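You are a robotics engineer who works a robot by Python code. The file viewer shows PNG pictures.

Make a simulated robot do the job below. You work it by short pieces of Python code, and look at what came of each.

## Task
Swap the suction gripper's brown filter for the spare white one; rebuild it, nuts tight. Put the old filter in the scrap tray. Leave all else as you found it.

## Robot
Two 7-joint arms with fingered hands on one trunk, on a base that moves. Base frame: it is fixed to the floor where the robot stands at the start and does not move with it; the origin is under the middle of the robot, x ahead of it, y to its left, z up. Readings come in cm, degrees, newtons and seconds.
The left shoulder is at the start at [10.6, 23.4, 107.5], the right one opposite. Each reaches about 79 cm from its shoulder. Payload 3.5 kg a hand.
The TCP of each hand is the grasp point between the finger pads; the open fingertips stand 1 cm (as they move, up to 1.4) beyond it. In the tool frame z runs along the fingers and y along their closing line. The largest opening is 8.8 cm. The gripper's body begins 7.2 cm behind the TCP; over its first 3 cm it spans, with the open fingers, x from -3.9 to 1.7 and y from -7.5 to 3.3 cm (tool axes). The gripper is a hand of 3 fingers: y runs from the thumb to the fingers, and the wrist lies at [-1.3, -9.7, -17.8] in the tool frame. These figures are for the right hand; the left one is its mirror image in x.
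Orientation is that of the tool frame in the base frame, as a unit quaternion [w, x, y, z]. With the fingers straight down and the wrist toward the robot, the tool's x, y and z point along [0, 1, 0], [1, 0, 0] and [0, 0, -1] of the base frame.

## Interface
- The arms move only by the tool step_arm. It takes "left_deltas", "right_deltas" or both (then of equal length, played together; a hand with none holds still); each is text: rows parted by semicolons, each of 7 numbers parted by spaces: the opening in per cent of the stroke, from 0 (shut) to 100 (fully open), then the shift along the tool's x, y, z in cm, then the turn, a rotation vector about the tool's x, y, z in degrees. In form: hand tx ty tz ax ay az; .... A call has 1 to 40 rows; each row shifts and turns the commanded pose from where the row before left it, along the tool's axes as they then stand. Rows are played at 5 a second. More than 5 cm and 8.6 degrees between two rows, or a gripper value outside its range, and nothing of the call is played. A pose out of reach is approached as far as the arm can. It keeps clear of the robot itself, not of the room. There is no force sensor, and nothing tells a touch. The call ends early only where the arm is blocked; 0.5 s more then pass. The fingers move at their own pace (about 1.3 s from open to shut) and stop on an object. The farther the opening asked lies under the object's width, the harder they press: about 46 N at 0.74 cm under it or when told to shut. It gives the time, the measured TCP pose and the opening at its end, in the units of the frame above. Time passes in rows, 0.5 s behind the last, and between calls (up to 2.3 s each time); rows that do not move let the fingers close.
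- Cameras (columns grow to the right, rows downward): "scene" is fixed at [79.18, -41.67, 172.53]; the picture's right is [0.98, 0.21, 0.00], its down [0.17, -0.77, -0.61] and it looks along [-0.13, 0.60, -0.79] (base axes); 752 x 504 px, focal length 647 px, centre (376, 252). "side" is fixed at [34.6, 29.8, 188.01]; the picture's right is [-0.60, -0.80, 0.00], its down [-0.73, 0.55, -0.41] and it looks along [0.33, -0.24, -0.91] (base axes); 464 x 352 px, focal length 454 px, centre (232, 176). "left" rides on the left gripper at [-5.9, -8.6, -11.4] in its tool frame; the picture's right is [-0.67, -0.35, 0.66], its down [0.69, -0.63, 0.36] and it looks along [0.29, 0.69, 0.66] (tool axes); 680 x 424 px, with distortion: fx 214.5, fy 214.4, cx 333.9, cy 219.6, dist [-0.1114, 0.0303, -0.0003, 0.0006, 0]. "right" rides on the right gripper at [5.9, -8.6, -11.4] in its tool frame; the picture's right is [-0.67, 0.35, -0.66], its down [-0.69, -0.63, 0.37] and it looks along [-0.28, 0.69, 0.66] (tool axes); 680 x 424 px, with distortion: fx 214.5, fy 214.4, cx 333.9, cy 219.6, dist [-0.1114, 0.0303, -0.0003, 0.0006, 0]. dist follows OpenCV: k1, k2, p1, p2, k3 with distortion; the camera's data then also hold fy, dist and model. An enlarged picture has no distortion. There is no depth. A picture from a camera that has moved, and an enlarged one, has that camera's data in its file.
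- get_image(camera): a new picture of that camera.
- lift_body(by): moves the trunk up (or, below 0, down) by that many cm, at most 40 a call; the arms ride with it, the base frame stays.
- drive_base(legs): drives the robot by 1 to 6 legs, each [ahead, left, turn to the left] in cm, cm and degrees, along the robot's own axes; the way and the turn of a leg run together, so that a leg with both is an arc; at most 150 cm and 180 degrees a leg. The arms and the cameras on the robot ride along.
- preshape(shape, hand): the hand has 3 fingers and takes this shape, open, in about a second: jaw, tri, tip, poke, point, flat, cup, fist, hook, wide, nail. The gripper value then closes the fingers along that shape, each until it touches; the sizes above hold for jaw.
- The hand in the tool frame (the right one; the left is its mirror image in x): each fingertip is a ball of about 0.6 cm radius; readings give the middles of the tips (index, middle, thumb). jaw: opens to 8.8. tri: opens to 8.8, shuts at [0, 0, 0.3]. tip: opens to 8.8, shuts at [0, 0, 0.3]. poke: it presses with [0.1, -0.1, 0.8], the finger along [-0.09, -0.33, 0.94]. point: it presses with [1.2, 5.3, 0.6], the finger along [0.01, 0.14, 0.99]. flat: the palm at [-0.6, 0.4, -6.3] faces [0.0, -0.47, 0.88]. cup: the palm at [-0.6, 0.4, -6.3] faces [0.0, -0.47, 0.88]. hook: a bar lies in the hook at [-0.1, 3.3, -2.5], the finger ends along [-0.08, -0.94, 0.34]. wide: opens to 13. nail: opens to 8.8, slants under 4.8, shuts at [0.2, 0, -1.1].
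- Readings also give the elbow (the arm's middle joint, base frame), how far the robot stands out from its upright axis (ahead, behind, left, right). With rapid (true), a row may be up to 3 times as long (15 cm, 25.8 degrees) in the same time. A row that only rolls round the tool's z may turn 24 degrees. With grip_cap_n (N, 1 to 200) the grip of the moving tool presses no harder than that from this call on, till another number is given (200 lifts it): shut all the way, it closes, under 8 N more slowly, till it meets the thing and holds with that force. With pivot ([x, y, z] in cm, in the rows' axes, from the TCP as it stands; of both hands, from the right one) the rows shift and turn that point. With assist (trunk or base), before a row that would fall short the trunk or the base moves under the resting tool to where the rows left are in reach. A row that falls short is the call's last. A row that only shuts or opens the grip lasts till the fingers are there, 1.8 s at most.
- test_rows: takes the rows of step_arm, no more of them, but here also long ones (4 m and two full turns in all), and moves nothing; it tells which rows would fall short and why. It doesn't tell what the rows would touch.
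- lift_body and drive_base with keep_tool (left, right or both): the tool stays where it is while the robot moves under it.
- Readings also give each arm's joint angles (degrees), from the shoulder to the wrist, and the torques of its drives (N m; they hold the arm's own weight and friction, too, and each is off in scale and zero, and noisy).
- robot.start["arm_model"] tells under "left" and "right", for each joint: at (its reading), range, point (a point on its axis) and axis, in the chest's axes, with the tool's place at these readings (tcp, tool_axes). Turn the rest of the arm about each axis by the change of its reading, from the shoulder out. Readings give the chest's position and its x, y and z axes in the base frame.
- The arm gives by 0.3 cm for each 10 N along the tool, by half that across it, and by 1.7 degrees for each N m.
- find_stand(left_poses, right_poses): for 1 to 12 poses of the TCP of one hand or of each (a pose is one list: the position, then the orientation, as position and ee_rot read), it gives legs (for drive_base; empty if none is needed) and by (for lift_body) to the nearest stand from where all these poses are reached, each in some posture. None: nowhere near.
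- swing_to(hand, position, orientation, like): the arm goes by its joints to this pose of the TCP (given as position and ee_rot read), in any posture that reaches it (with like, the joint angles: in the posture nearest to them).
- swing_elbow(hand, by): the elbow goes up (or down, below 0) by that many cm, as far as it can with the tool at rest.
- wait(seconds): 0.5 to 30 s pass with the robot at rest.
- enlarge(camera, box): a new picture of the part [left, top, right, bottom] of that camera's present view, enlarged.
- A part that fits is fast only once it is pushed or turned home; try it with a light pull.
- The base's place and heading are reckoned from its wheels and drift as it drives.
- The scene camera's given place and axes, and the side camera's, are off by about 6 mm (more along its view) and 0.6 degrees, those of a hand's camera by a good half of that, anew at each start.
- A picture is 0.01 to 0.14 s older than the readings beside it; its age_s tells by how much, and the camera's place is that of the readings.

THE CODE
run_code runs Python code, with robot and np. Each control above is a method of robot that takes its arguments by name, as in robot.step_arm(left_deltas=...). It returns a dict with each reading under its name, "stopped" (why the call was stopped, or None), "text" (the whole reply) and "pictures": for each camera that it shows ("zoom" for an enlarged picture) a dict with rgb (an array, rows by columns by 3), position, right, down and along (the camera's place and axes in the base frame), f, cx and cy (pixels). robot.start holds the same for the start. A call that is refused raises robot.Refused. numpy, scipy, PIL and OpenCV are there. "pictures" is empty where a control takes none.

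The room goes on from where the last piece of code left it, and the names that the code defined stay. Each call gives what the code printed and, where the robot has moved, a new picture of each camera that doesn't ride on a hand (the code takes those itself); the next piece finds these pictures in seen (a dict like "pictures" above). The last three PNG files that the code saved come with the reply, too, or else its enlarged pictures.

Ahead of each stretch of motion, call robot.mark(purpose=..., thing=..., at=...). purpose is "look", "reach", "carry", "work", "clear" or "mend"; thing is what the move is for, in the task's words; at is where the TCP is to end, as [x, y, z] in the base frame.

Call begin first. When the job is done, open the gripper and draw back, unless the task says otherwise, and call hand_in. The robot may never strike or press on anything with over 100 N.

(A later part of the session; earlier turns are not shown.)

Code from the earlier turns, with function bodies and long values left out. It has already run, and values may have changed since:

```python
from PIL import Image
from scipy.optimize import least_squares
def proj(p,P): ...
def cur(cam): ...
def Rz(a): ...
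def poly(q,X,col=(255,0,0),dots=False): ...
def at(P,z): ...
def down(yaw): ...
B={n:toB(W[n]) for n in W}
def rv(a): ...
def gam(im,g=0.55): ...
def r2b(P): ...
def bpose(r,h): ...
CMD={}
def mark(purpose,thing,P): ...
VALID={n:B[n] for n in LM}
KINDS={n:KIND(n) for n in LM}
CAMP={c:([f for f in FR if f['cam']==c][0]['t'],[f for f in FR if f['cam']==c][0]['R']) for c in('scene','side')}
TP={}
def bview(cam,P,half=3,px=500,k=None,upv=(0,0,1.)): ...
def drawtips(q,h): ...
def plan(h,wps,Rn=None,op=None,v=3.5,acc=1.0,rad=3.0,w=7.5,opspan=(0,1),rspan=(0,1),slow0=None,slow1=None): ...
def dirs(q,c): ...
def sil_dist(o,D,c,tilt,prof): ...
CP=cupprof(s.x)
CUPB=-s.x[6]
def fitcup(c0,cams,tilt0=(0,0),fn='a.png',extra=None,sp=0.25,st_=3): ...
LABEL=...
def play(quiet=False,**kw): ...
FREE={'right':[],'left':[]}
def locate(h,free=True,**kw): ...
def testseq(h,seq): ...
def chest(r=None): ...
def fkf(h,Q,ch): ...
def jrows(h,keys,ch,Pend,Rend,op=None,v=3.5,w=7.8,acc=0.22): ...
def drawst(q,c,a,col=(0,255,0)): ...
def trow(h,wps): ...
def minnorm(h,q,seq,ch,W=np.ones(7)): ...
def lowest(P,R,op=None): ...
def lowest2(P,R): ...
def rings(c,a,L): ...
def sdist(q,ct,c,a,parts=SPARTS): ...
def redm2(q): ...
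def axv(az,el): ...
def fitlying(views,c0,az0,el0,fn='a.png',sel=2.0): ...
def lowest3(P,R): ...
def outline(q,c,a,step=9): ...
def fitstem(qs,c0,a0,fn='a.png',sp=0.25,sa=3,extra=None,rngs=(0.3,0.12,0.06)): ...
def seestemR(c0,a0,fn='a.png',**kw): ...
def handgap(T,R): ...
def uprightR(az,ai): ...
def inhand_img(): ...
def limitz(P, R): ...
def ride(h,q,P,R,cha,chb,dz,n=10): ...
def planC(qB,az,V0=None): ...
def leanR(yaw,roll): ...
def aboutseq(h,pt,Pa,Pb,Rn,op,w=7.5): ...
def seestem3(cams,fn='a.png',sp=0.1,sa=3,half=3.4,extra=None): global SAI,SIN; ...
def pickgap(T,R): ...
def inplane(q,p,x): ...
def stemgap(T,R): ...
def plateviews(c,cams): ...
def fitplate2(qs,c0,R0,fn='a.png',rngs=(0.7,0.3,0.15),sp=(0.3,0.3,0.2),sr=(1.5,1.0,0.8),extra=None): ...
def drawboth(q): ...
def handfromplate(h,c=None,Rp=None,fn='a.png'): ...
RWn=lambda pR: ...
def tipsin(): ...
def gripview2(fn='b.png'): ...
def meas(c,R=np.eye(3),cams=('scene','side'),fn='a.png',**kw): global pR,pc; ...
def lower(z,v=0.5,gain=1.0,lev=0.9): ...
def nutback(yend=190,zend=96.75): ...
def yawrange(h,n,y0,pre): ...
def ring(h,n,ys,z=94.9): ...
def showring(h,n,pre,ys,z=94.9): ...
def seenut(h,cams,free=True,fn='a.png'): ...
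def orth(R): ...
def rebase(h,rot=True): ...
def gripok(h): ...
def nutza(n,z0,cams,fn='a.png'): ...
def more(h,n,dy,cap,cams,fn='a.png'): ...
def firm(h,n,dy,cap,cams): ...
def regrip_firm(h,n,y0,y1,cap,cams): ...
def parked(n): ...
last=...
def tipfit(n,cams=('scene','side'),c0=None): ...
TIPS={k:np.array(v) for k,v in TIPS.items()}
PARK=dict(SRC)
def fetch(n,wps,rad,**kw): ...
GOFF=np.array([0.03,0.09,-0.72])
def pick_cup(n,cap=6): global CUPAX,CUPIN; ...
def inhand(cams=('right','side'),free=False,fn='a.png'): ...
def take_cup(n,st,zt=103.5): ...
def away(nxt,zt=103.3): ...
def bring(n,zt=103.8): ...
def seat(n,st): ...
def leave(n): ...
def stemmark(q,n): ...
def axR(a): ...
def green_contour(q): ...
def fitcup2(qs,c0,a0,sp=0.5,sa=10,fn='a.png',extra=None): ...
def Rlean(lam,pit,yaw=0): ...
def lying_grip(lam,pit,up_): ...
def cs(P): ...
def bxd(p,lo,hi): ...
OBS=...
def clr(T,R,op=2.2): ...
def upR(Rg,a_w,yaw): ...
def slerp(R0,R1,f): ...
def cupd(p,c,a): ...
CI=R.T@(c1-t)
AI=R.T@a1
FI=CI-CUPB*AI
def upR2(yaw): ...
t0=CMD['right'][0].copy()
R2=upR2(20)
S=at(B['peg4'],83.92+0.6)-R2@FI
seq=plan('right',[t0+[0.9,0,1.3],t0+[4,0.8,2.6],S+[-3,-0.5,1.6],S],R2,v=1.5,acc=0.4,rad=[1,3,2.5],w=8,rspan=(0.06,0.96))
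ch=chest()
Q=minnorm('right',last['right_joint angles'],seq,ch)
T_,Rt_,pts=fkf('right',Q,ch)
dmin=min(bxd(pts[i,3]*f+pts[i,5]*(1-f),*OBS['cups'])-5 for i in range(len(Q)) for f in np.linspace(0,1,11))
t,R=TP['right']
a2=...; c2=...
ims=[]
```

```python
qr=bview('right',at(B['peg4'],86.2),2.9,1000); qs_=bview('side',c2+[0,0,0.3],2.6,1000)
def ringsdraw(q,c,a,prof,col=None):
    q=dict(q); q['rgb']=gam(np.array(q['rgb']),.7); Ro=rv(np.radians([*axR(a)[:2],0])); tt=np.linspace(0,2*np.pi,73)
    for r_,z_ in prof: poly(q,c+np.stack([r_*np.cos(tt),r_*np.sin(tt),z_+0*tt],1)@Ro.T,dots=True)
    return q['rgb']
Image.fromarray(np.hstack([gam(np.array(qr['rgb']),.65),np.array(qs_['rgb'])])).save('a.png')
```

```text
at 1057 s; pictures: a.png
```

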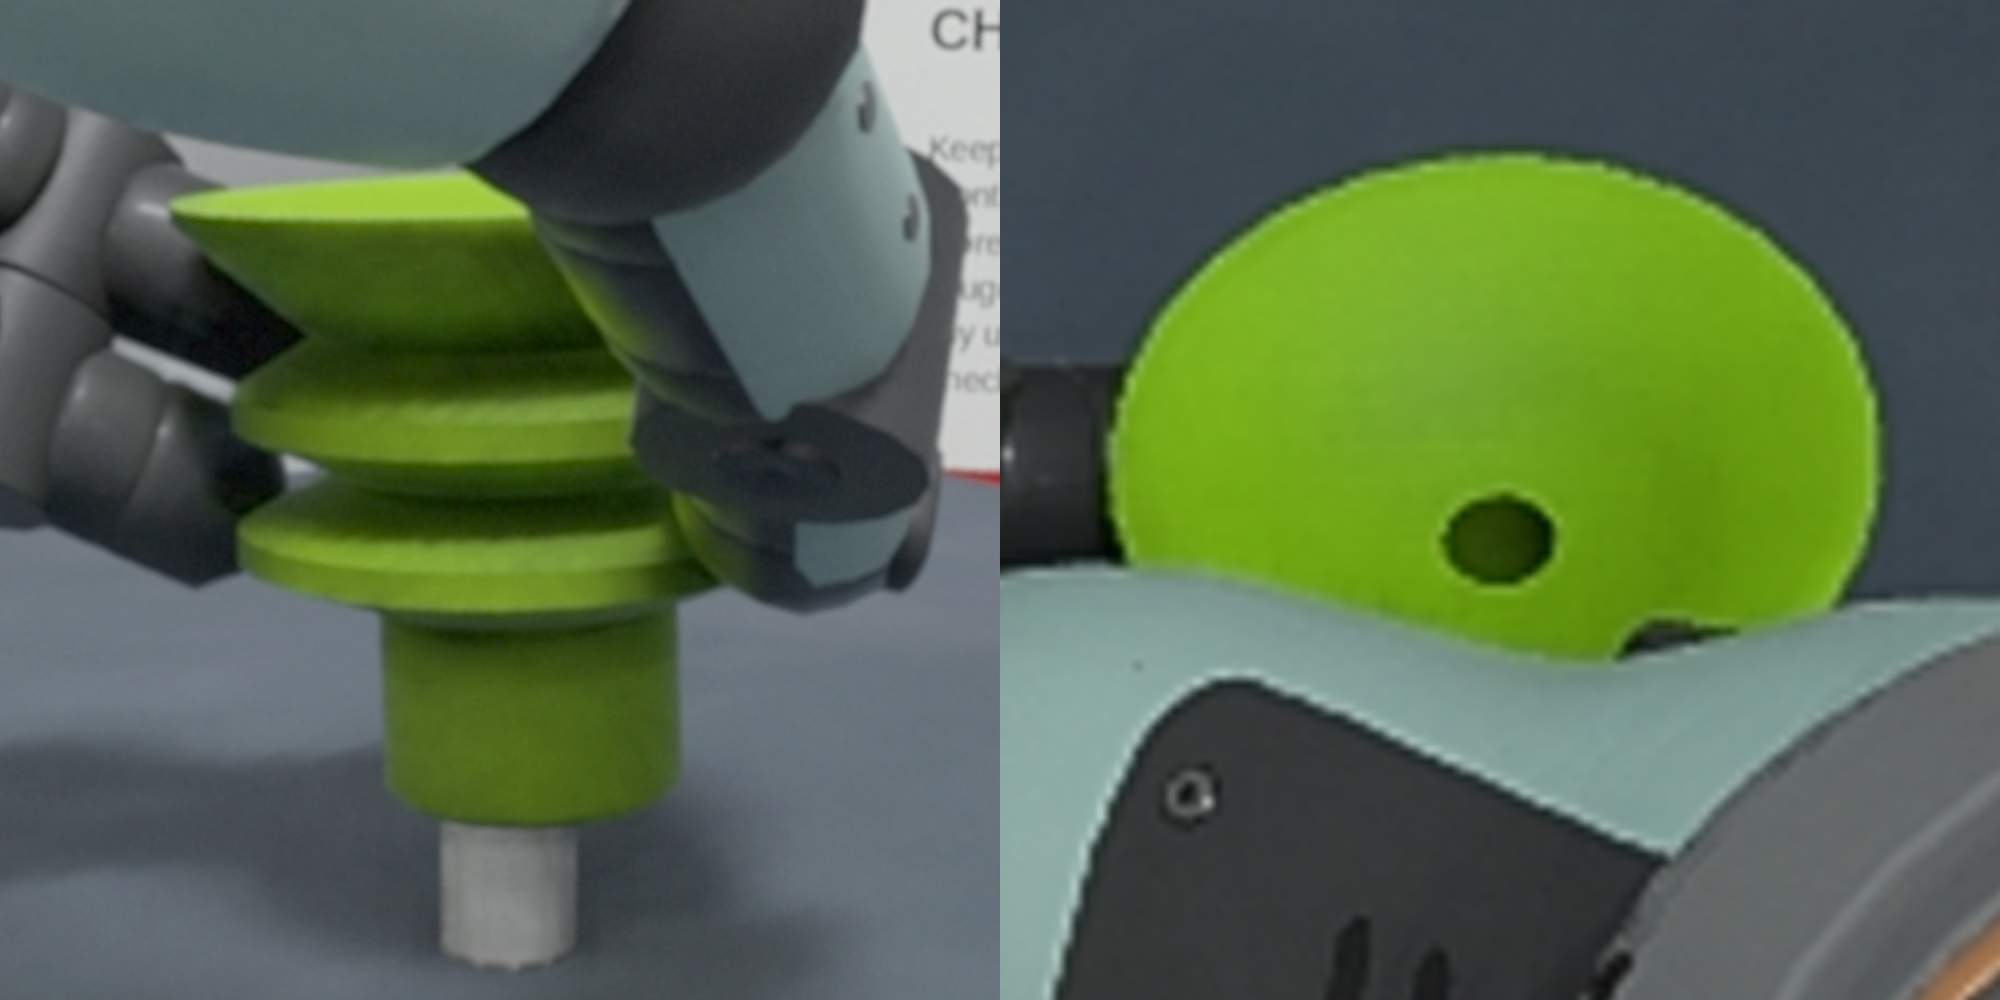

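```python
# lateral camera correction from the pegs
offs=np.array([11,6,1.5,7,6.5,3.5])/127.; cp=CAMP['right'][0]; A_=[]
for i in range(6):
    d=(B['peg%d'%i]-cp)[:2]; L=np.linalg.norm(d); rt=np.array([d[1],-d[0]])/L; A_.append([-rt[0],-rt[1],np.radians(1)*L])
A_=np.array(A_); x=np.linalg.lstsq(np.vstack([A_/0.008,np.diag([1/.15,1/.15,1/.2])]),np.concatenate([offs/0.008,np.zeros(3)]),rcond=None)[0]; print('cam corr',x,(A_@x-offs).round(3))
q2=dict(qr); Rc=Rz(x[2]); q2['position']=qr['position']+[x[0],x[1],0]
for k in('right','down','along'): q2[k]=Rc@np.array(qr[k])
print('peg4 px',proj(q2,B['peg4']))
pts={'rim':[(171,207),(250,218),(330,221),(420,220),(520,218),(250,187),(350,178),(450,173)],'f2':[(300,451),(400,460),(500,461),(600,455),(233,420)],'f1':[(300,594),(400,607),(500,611),(600,607),(690,592),(238,560)]}
ct=green_contour(qs_); D=dirs(qs_,ct); keep=(np.abs(sil_dist(qs_['position'],D,c2,axR(a2)[:2],CP[:2]))<0.08)&(ct[:,1]<545); D=D[keep]; hd=dirs(qs_,np.array([[499.,540]]))[0]
tt=np.linspace(0,2*np.pi,1441); U=np.stack([np.cos(tt),np.sin(tt),0*tt],1)
def pj(q,X): d=X-q['position']; z=d@q['along']; return np.stack([q['cx']+q['f']*(d@q['right'])/z,q['cy']+q['f']*(d@q['down'])/z],1)
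def resf(x):
    c=x[:3]; Ro=rv(np.radians([x[3],x[4],0])); r=[]
    for k,(r_,z_) in {'rim':(1.984,0.68),'f2':(x[7],x[5]),'f1':(x[7],x[6])}.items():
        P=pj(q2,c+(r_*U+[0,0,z_])@Ro.T); Tn=np.gradient(P,axis=0); Tn/=np.linalg.norm(Tn,axis=1)[:,None]
        for p in pts[k]:
            j=np.argmin(np.linalg.norm(P-p,axis=1)); e=p-P[j]; r.append((e[0]*Tn[j,1]-e[1]*Tn[j,0])/2.0)
    for z_,l_,rr in((-1.75,383,677),(-2.65,386,680)):
        P=pj(q2,c+(x[8]*U+[0,0,z_])@Ro.T); r+=[(P[:,0].min()-l_)/1.5,(P[:,0].max()-rr)/1.5]
    r+=list(sil_dist(qs_['position'],D,c,x[3:5],CP[:2])/0.06)+list(np.cross(c-qs_['position'],hd)/0.02)+[(x[7]-1.68)/0.02,(x[8]-0.87)/0.02]
    return np.array(r)
s=least_squares(resf,[*c2,0,0,-0.7,-1.45,1.68,0.87],loss='soft_l1'); xx=s.x; print(xx.round(3),np.sqrt(np.diag(np.linalg.inv(s.jac.T@s.jac))).round(2),s.fun[:23].round(1))
c3=xx[:3]; a3=rv(np.radians([xx[3],xx[4],0]))[:,2]; print('foot off peg',(c3-CUPB*a3-B['peg4']).round(2),a3.round(3))
Image.fromarray(np.hstack([ringsdraw(q2,c3,a3,[(1.984,.68),(xx[7],xx[5]),(xx[7],xx[6]),(xx[8],-2.7),(xx[8]-.1,-2.82)]),ringsdraw(qs_,c3,a3,[(1.984,.68),(.3,0)])])).save('a.png')
```

```text
cam corr [ 0.039  0.092 -0.176] [-0.003  0.     0.002  0.003 -0.    -0.002]
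peg4 px [508.545 873.944]
[ 19.753 -29.706  87.281  -1.546   1.515  -0.614  -1.423   1.705   0.885] [0.02 0.01 0.01 0.18 0.15 0.01 0.01 0.01 0.01] [ 0.5  0.4 -0.1  0.1 -0.3 -0.4 -0.1  0.5  0.4 -0.1 -0.4  0.  -0.1  0.3  0.4 -0.5 -1.1  0.6 -0.5 -2.  -0.7  0.5 -0.2]
foot off peg [ 0.18 -0.32  0.54] [0.026 0.027 0.999]
at 1057 s; pictures: a.png
```

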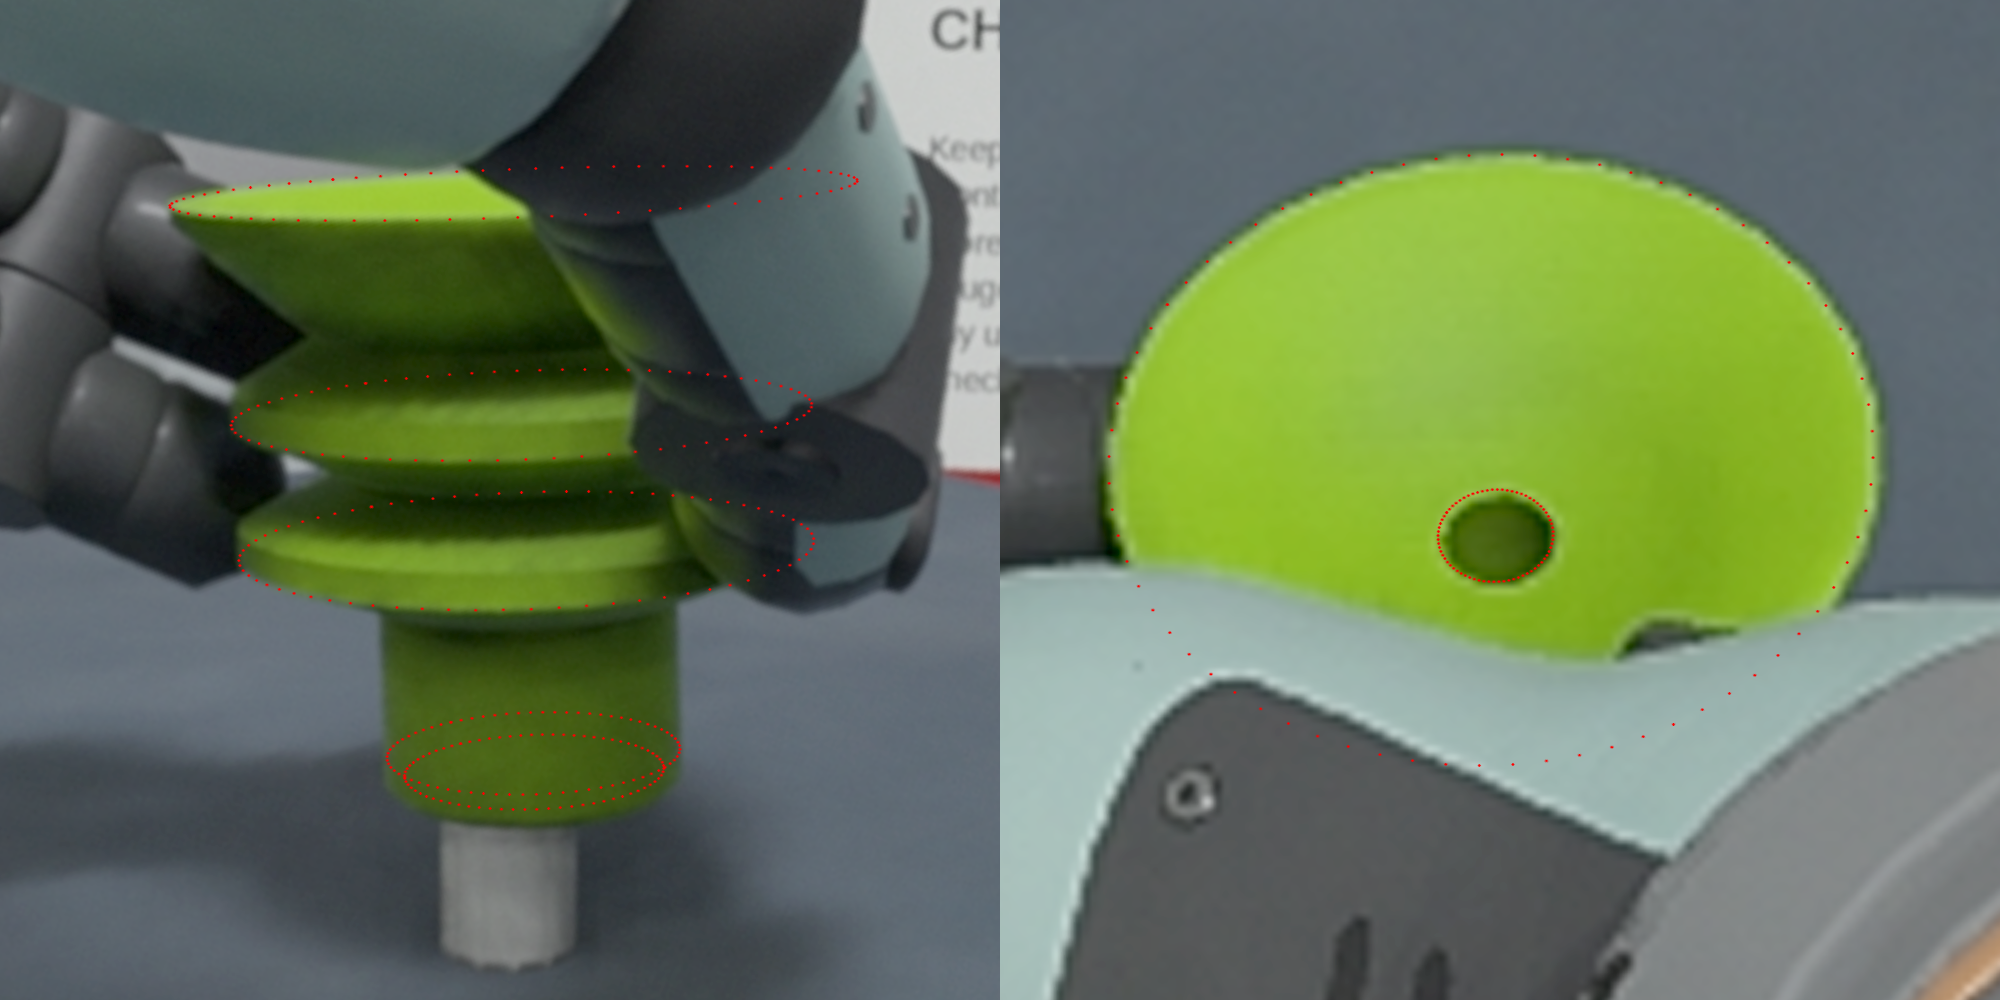

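```python
e=c3-CUPB*a3-B['peg4']; t0=CMD['right'][0].copy(); tprev=bpose(last,'right')[0]; cam_corr=x.copy()
play(right=plan('right',[t0+[0,0,0.2],t0+[-e[0],-e[1],0.15]],v=0.3,acc=0.3,rad=0.15))
locate('right'); dm=bpose(last,'right')[0]-tprev; print('moved',dm)
def rview():
    q=dict(bview('right',at(B['peg4'],86.2),2.9,900)); Rc=Rz(cam_corr[2]); q['position']=q['position']+[cam_corr[0],cam_corr[1],0]
    for k in('right','down','along'): q[k]=Rc@np.array(q[k])
    return q
def showc(c,a):
    q=rview(); qs=bview('side',c+[0,0,0.3],2.6,900); im=ringsdraw(q,c,a,[(1.984,.68),(1.705,-.614),(1.705,-1.423),(.885,-2.8),(.78,-2.92)]); qq=dict(q); qq['rgb']=im
    for z in(83.45,): poly(qq,at(B['peg4'],z)+0.4*U[::40],dots=True)
    Image.fromarray(np.hstack([qq['rgb'],ringsdraw(qs,c,a,[(1.984,.68),(.3,0)])])).save('a.png')
c4=c3+dm; showc(c4,a3); print('pred foot off',(c4-CUPB*a3-B['peg4']).round(2))
```

```text
right t=1057.7 pos [ 19.38 -28.64  86.89] err [0.14 0.05 0.09] ypr [ 19.85 -52.27   0.04] w 2.82 tips [[0.57, 1.85, 0.35], [-0.89, 1.91, 0.26], [-0.07, -2.09, 0.13]] 
  right see: 0/0 pts 0/0 edges rms 0.00 sd 0.159 tcp [ 19.38 -28.64  86.89] [ 19.85 -52.27   0.04] vs read [ 0. -0.  0.] vs cmd [0.14 0.05 0.09]
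moved [-0.147  0.507  0.25 ]
pred foot off [0.04 0.19 0.79]
at 1058 s; pictures: scene, side, a.png
```

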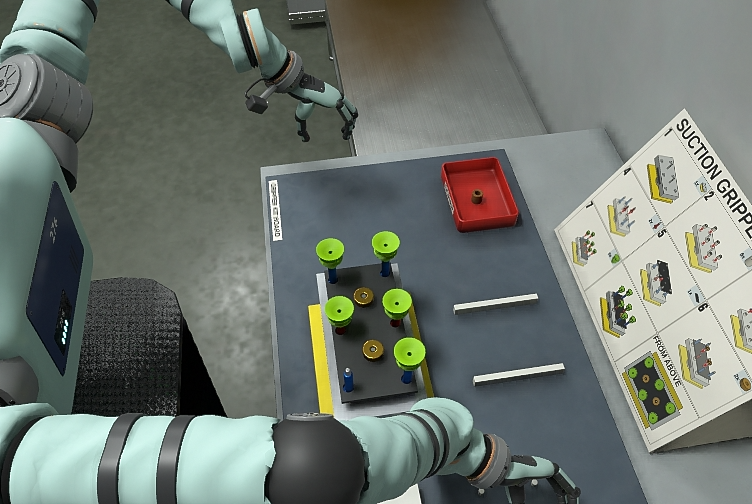

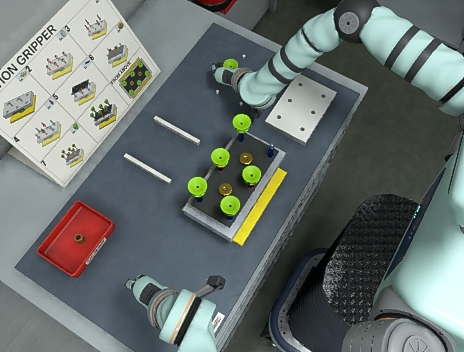

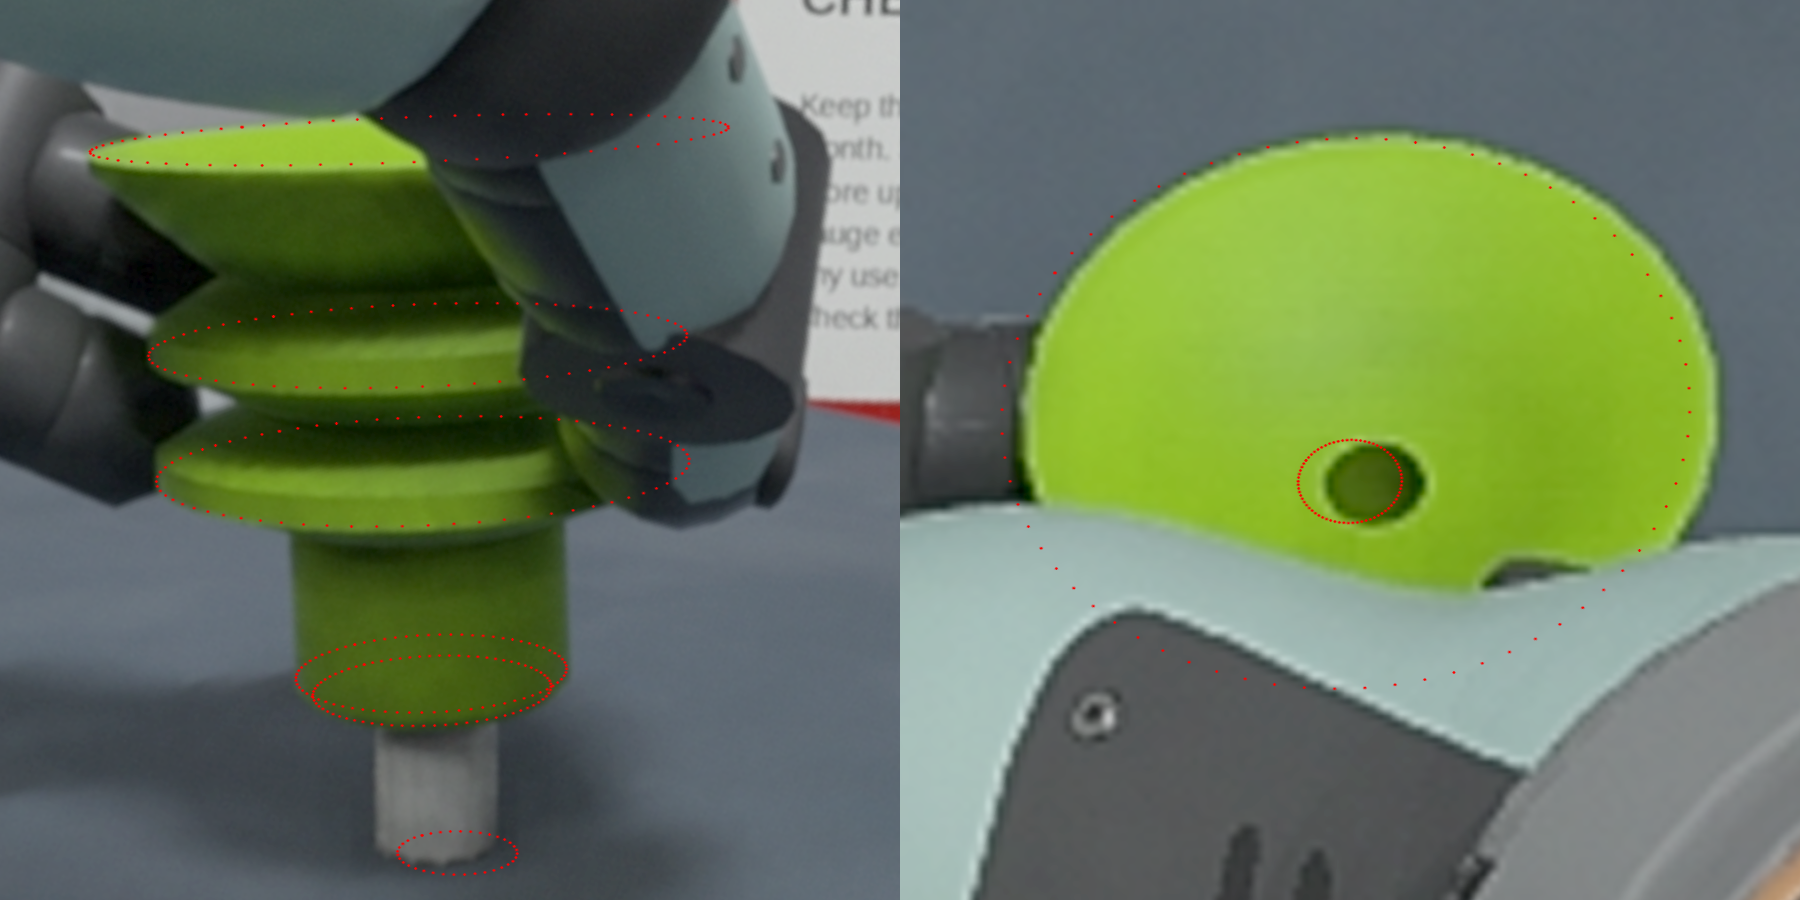

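```python
t0=CMD['right'][0].copy()
play(right=plan('right',[t0+[0.03,-0.04,-0.15],t0+[0.03,-0.04,-0.97]],v=0.35,acc=0.3,rad=0.1)); locate('right')
c5=at(B['peg4'],86.46)+CUPB*a3*[1,1,0]; showc(c5,a3)
```

```text
right t=1058.9 pos [ 19.37 -28.82  85.7 ] err [ 0.1  -0.09 -0.13] ypr [ 19.85 -52.27   0.04] w 2.82 tips [[0.57, 1.85, 0.35], [-0.89, 1.91, 0.26], [0.04, -2.18, 0.2]] 
  right see: 0/0 pts 0/0 edges rms 0.00 sd 0.159 tcp [ 19.37 -28.82  85.7 ] [ 19.85 -52.27   0.04] vs read [ 0. -0.  0.] vs cmd [ 0.1  -0.09 -0.13]
at 1059 s; pictures: scene, side, a.png
```

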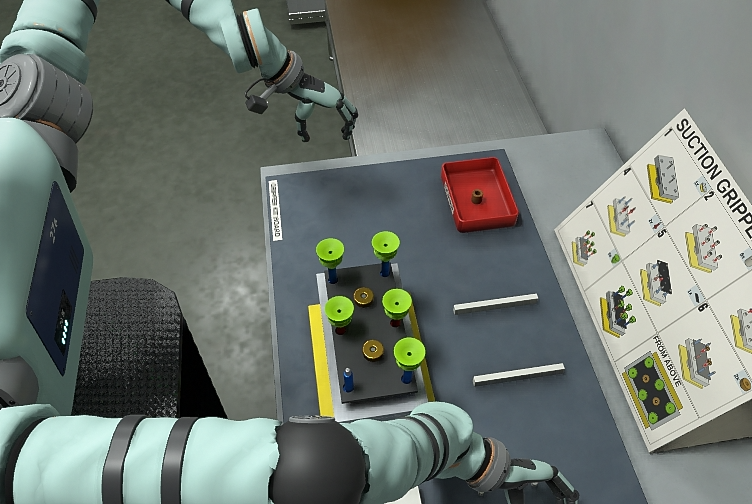

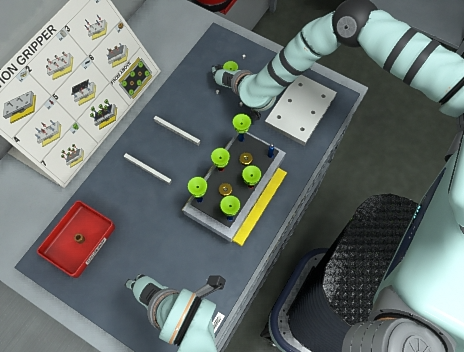

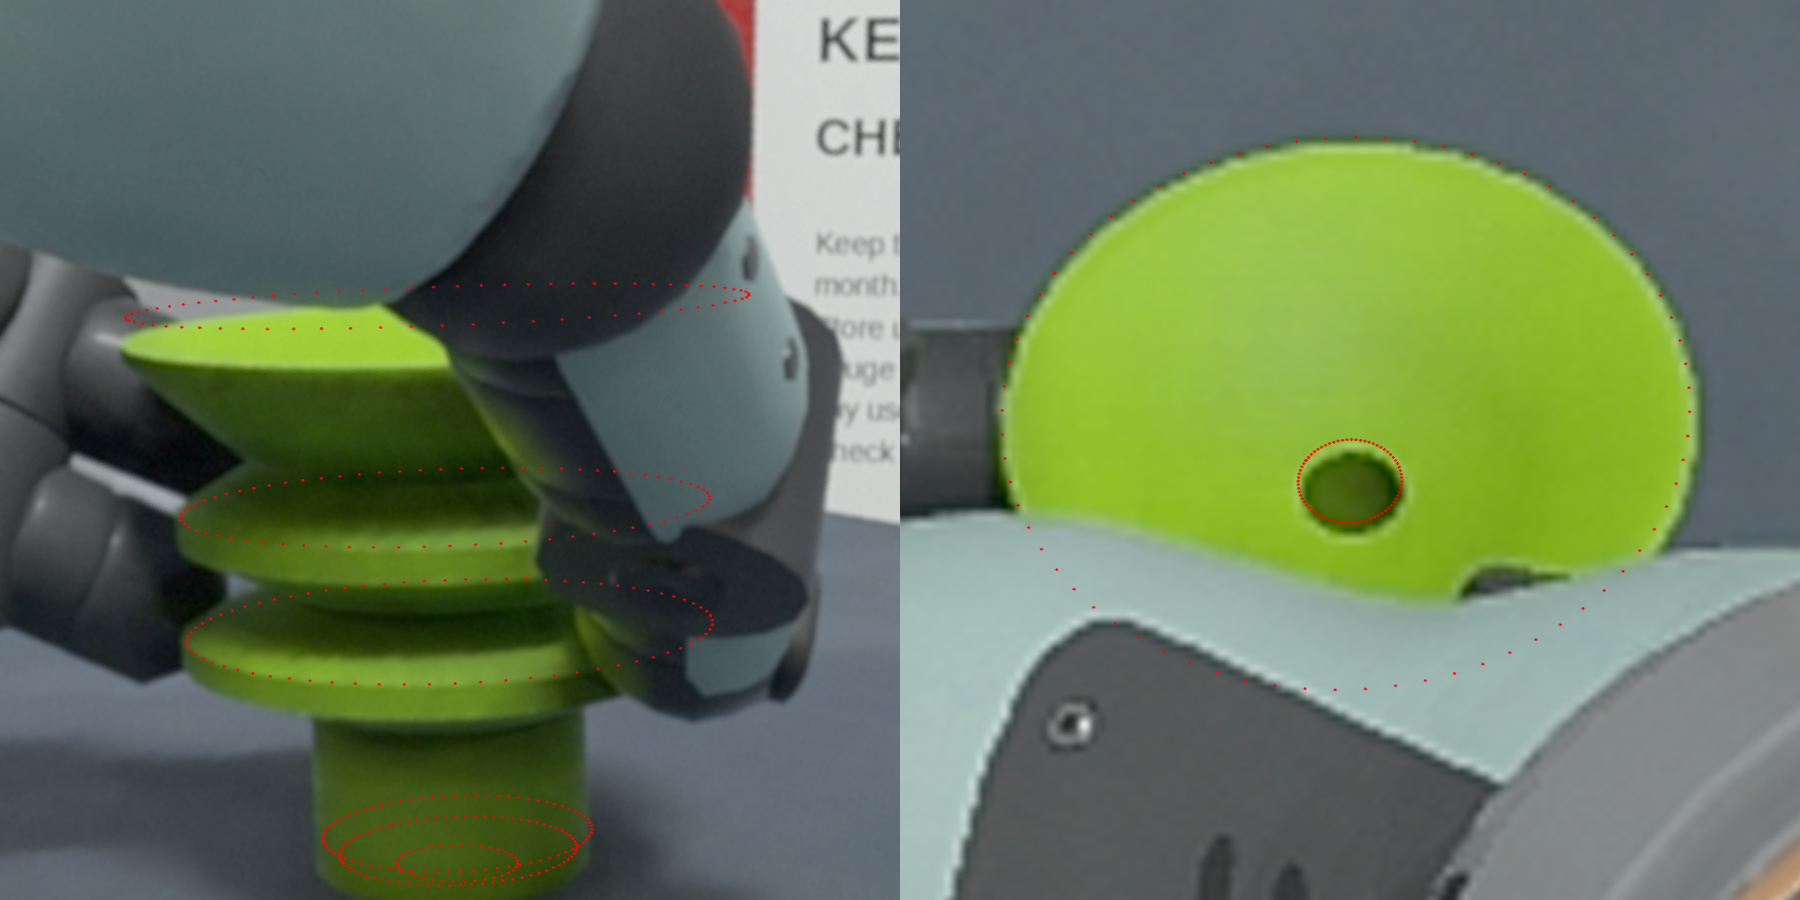

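```python
print({k:v for k,v in KINDS.items() if k[0]=='p'})
PARK['cNR']='peg4'; G=parked('cNR')+GOFF; t0,R0=CMD['right']
mark('mend',LABEL['cNR'],G); play(right=[(64,t0,R0)]); Tp=np.array(last['right_fingertips']); assert Tp[2,1]<-3 and Tp[0,1]>3
for i in(0,1,2,3,5): VALID['p%d'%i]=B['peg%d'%i].copy()
seq=plan('right',[G+[0,0,2.2]],down(0),op=64,v=2,acc=0.5,w=8.3); print(len(seq),testseq('right',seq))
print([round(min(cupd(P+Rr@t,parked('cNR'),np.array([0,0,1.]))[0]-0.6 for t in Tp),2) for o,P,Rr in seq])
print([min(clr(P,Rr,3.4).values()) for o,P,Rr in seq])
showc(parked('cNR'),np.array([0,0,1.]))
```

```text
{'peg0': 'peg', 'peg1': 'peg', 'peg2': 'peg', 'peg3': 'peg', 'peg4': 'peg', 'peg5': 'peg', 'p5': 'cup', 'p2': 'cup', 'p4': 'cup', 'p1': 'cup', 'p3': 'cup', 'p0': 'cup'}
right t=1060.4 pos [ 19.38 -28.82  85.72] err [ 0.11 -0.09 -0.11] ypr [ 19.85 -52.27   0.04] w 5.63 tips [[0.57, 3.44, 0.3], [-0.89, 3.38, 0.23], [0.0, -3.49, 0.31]] 
14 every row is in reach
[np.float64(0.94), np.float64(0.91), np.float64(0.87), np.float64(0.82), np.float64(0.8), np.float64(0.79), np.float64(0.8), np.float64(0.82), np.float64(0.84), np.float64(0.87), np.float64(0.91), np.float64(0.93), np.float64(0.94), np.float64(0.95)]
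[1.22, 1.31, 1.47, 1.69, 1.93, 2.18, 2.41, 2.59, 2.79, 3.01, 3.22, 3.35, 3.44, 3.48]
at 1060 s; pictures: scene, side, a.png
```

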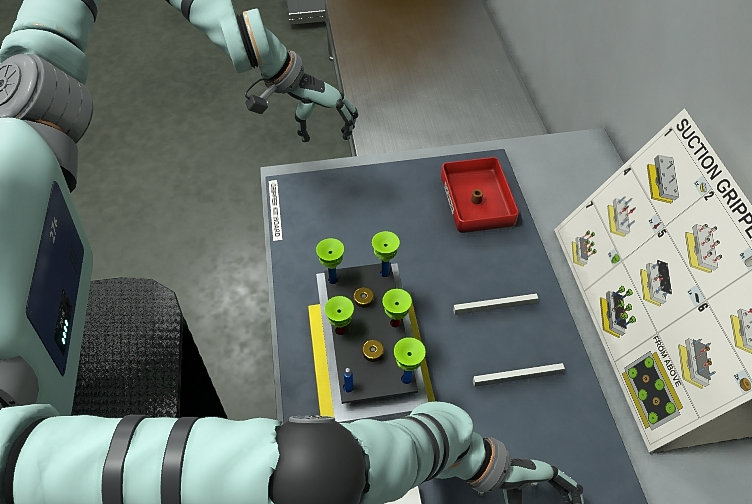

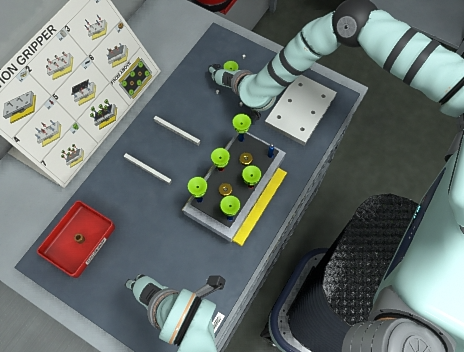

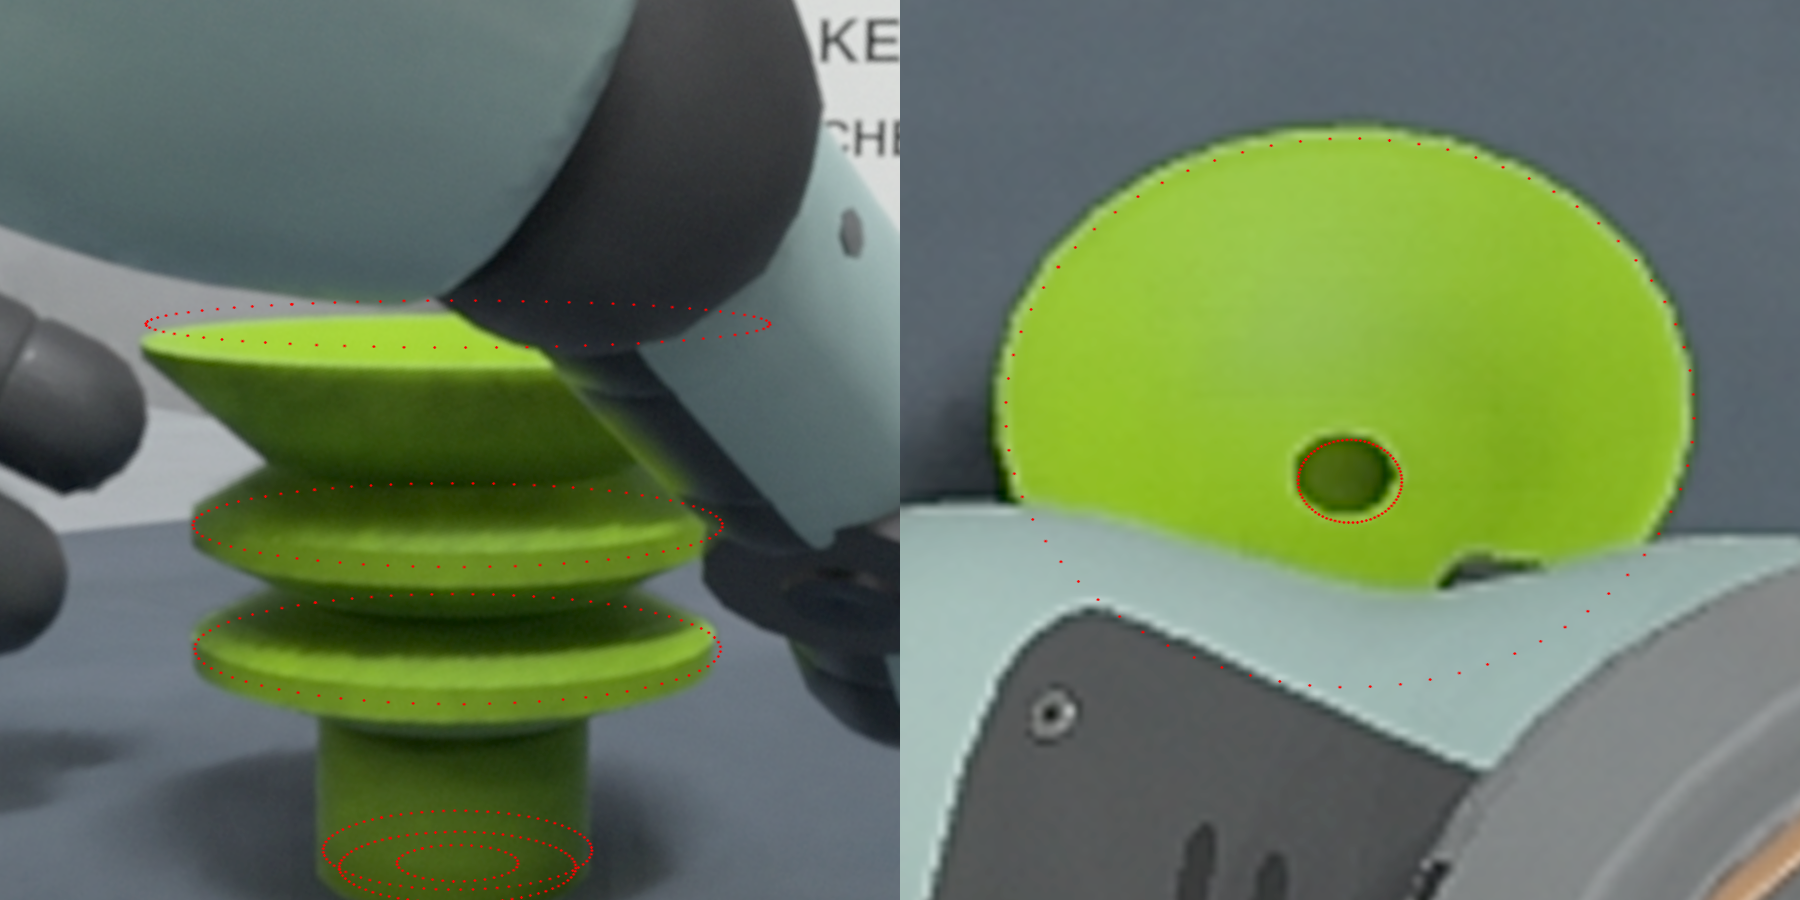

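```python
for i in(0,1,2,3,5): VALID.pop('p%d'%i); VALID['peg%d'%i]=B['peg%d'%i].copy()
seq=plan('right',[G+[0,0,0.9]],down(0),op=64,v=2,acc=0.5,w=8.3); tst=testseq('right',seq); assert 'every' in tst
assert min(min(cupd(P+Rr@t,parked('cNR'),np.array([0,0,1.]))[0]-0.6 for t in Tp) for o,P,Rr in seq)>0.6
play(right=seq); FREE['right']=[]; locate('right'); print(last['right_joint angles'])
c,Ro,bot=fitcup(parked('cNR'),('right','side'),fn='p1.png'); print(c)
```

```text
right t=1063.4 pos [ 19.67 -29.49  86.52] err [ 0.14 -0.12 -0.01] ypr [0.02 0.03 0.01] w 5.64 tips [[0.57, 3.44, 0.3], [-0.89, 3.38, 0.23], [0.0, -3.49, 0.31]] 
  right see: 5/5 pts 0/0 edges rms 0.56 sd 0.011 tcp [ 19.72 -29.43  86.51] [-0.07 -0.07 -0.16] vs read [ 0.05  0.05 -0.01] vs cmd [ 0.19 -0.06 -0.02]
[90.3, 53.1, -113.7, 70.4, -114.9, 29.4, -128.7]
  cup fit: moved [ 0.06 -0.03 -0.03] tilt [-0.4 -0.3] bottom [ 19.58 -29.51  83.5 ] holes [True, True]
[ 19.56  -29.494  86.325]
at 1063 s; pictures: scene, side, p1.png
```

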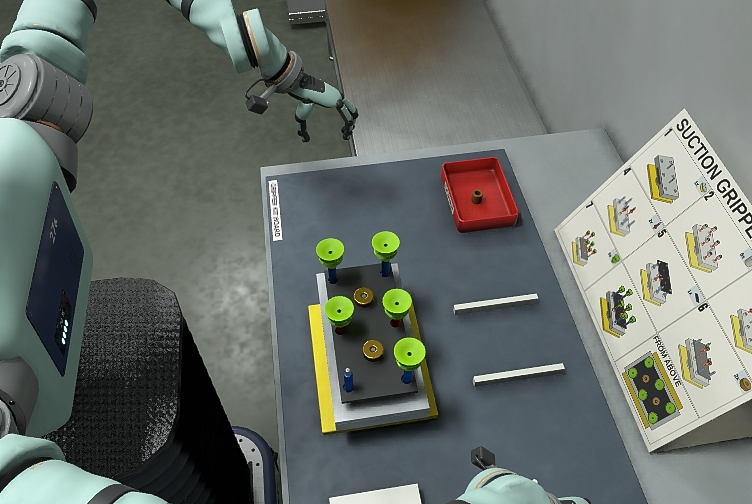

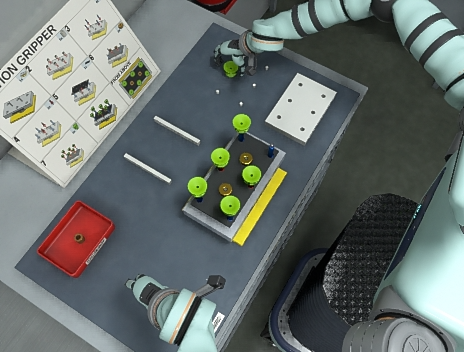

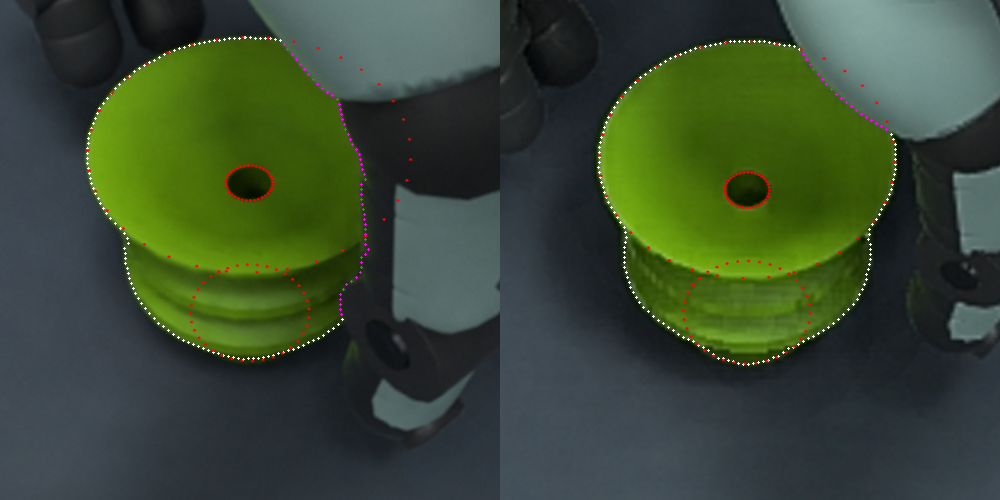

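```python
rebase('right'); G=c+GOFF; mark('reach',LABEL['cNR'],G)
play(right=plan('right',[G],down(0),op=54,v=0.8,acc=0.5,opspan=(0.4,1))+[(0,G,down(0))]*2,grip_cap_n=6)
CUPIN=-down(0).T@GOFF; CUPAX=down(0).T; assert 1.9<last['right_width']<3.5
st=inhand(fn='p1.png')
```

```text
right t=1065.8 pos [ 19.58 -29.43  85.5 ] err [-0.01 -0.03 -0.11] ypr [0.02 0.03 0.01] w 2.77 tips [[0.59, 1.87, 0.35], [-0.97, 1.96, 0.42], [0.05, -2.17, 0.29]] 
  right see: 4/4 pts 0/0 edges rms 0.42 sd 0.010 tcp [ 19.52 -29.48  85.58] [-0.01 -0.02 -0.19] vs read [-0.07 -0.05  0.09] vs cmd [-0.07 -0.08 -0.02]
  cup fit: moved [-0.04  0.04  0.05] tilt [ 0.2 -1.3] bottom [ 19.5  -29.52  83.53] holes [True, True]
  t 1065.8 in hand [-0.05 -0.07 -0.77] axis [-0.2 -1.1] tips [[0.59, 1.87, 0.35], [-0.97, 1.96, 0.42], [0.05, -2.17, 0.29]]
at 1066 s; pictures: scene, side, p1.png
```

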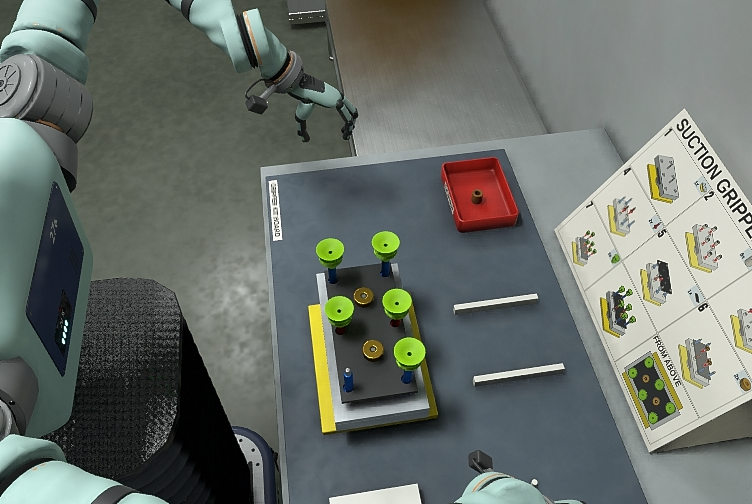

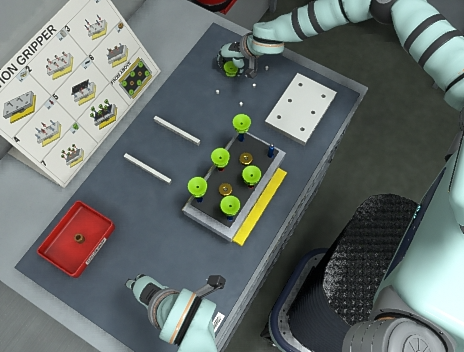

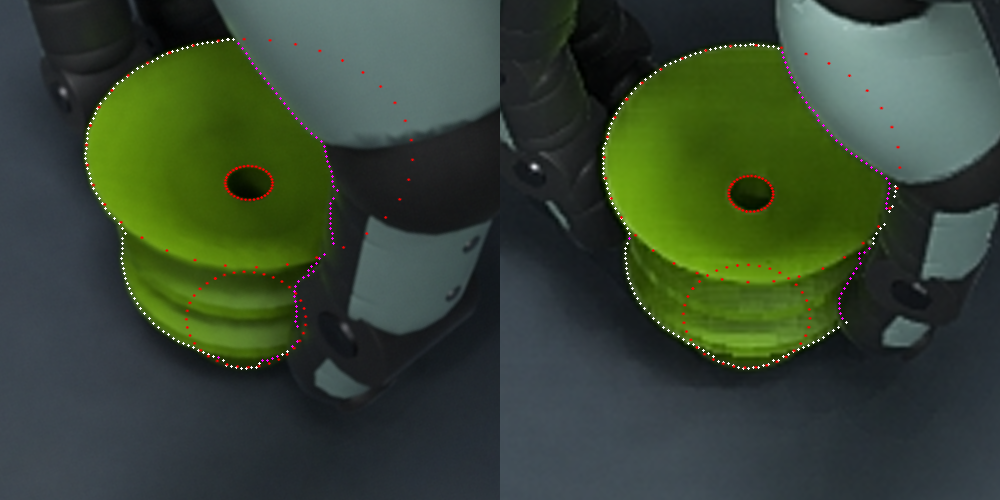

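```python
for i in range(6): VALID.pop('peg%d'%i,None)
FREE['right']=FREE['right'][-1:]
st=bring('cNR',zt=103.8)
st2=fitcup(st[0],('side','scene'),fn='p2.png'); print((st2[2]-TIPS['cNR']).round(2), last['right_joint angles'])
```

```text
right see: 0/0 pts 0/0 edges rms 0.00 sd 0.158 tcp [ 19.58 -29.43  85.5 ] [0.02 0.03 0.01] vs read [ 0. -0. -0.] vs cmd [-0.01 -0.03 -0.11]
  cup fit: moved [-0.11  0.03  0.18] tilt [-0.5 -0.9] bottom [ 19.45 -29.48  83.63] holes [True, True]
  t 1065.8 in hand [-0.02 -0.18 -0.95] axis [ 0.5 -1. ] tips [[0.59, 1.87, 0.35], [-0.97, 1.96, 0.42], [0.05, -2.17, 0.29]]
right t=1069.8 pos [ -3.79  -9.06 100.94] err [-0.03 -0.09  0.05] ypr [ 0.02 -0.13  0.04] w 2.77 tips [[0.52, 1.91, 0.33], [-0.83, 1.79, 0.27], [0.05, -2.17, 0.29]] 
  right see: 4/7 pts 27/28 edges rms 0.40 sd 0.012 tcp [ -3.7   -9.08 100.94] [-0.04 -0.04  0.1 ] vs read [ 0.09 -0.02  0.  ] vs cmd [ 0.06 -0.11  0.05]
  cup fit: moved [ 0.07 -0.02 -0.16] tilt [-1.2 -0.3] bottom [-3.8  -9.18 98.91] holes [True, True, True]
  t 1069.8 in hand [-0.05 -0.11 -0.79] axis [ 1.1 -0.4] tips [[0.52, 1.91, 0.33], [-0.83, 1.79, 0.27], [0.05, -2.17, 0.29]]
  foot off tip [ 0.14 -0.19  0.39]
  cup fit: moved [-0.   -0.01 -0.  ] tilt [-0.8  0.2] bottom [-3.82 -9.18 98.91] holes [True, True]
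[ 0.12 -0.19  0.39] [122.8, 52.5, -111.2, 133.6, -141.7, 76.8, -85.7]
at 1070 s; pictures: scene, side, p1.png, a.png, p2.png
```

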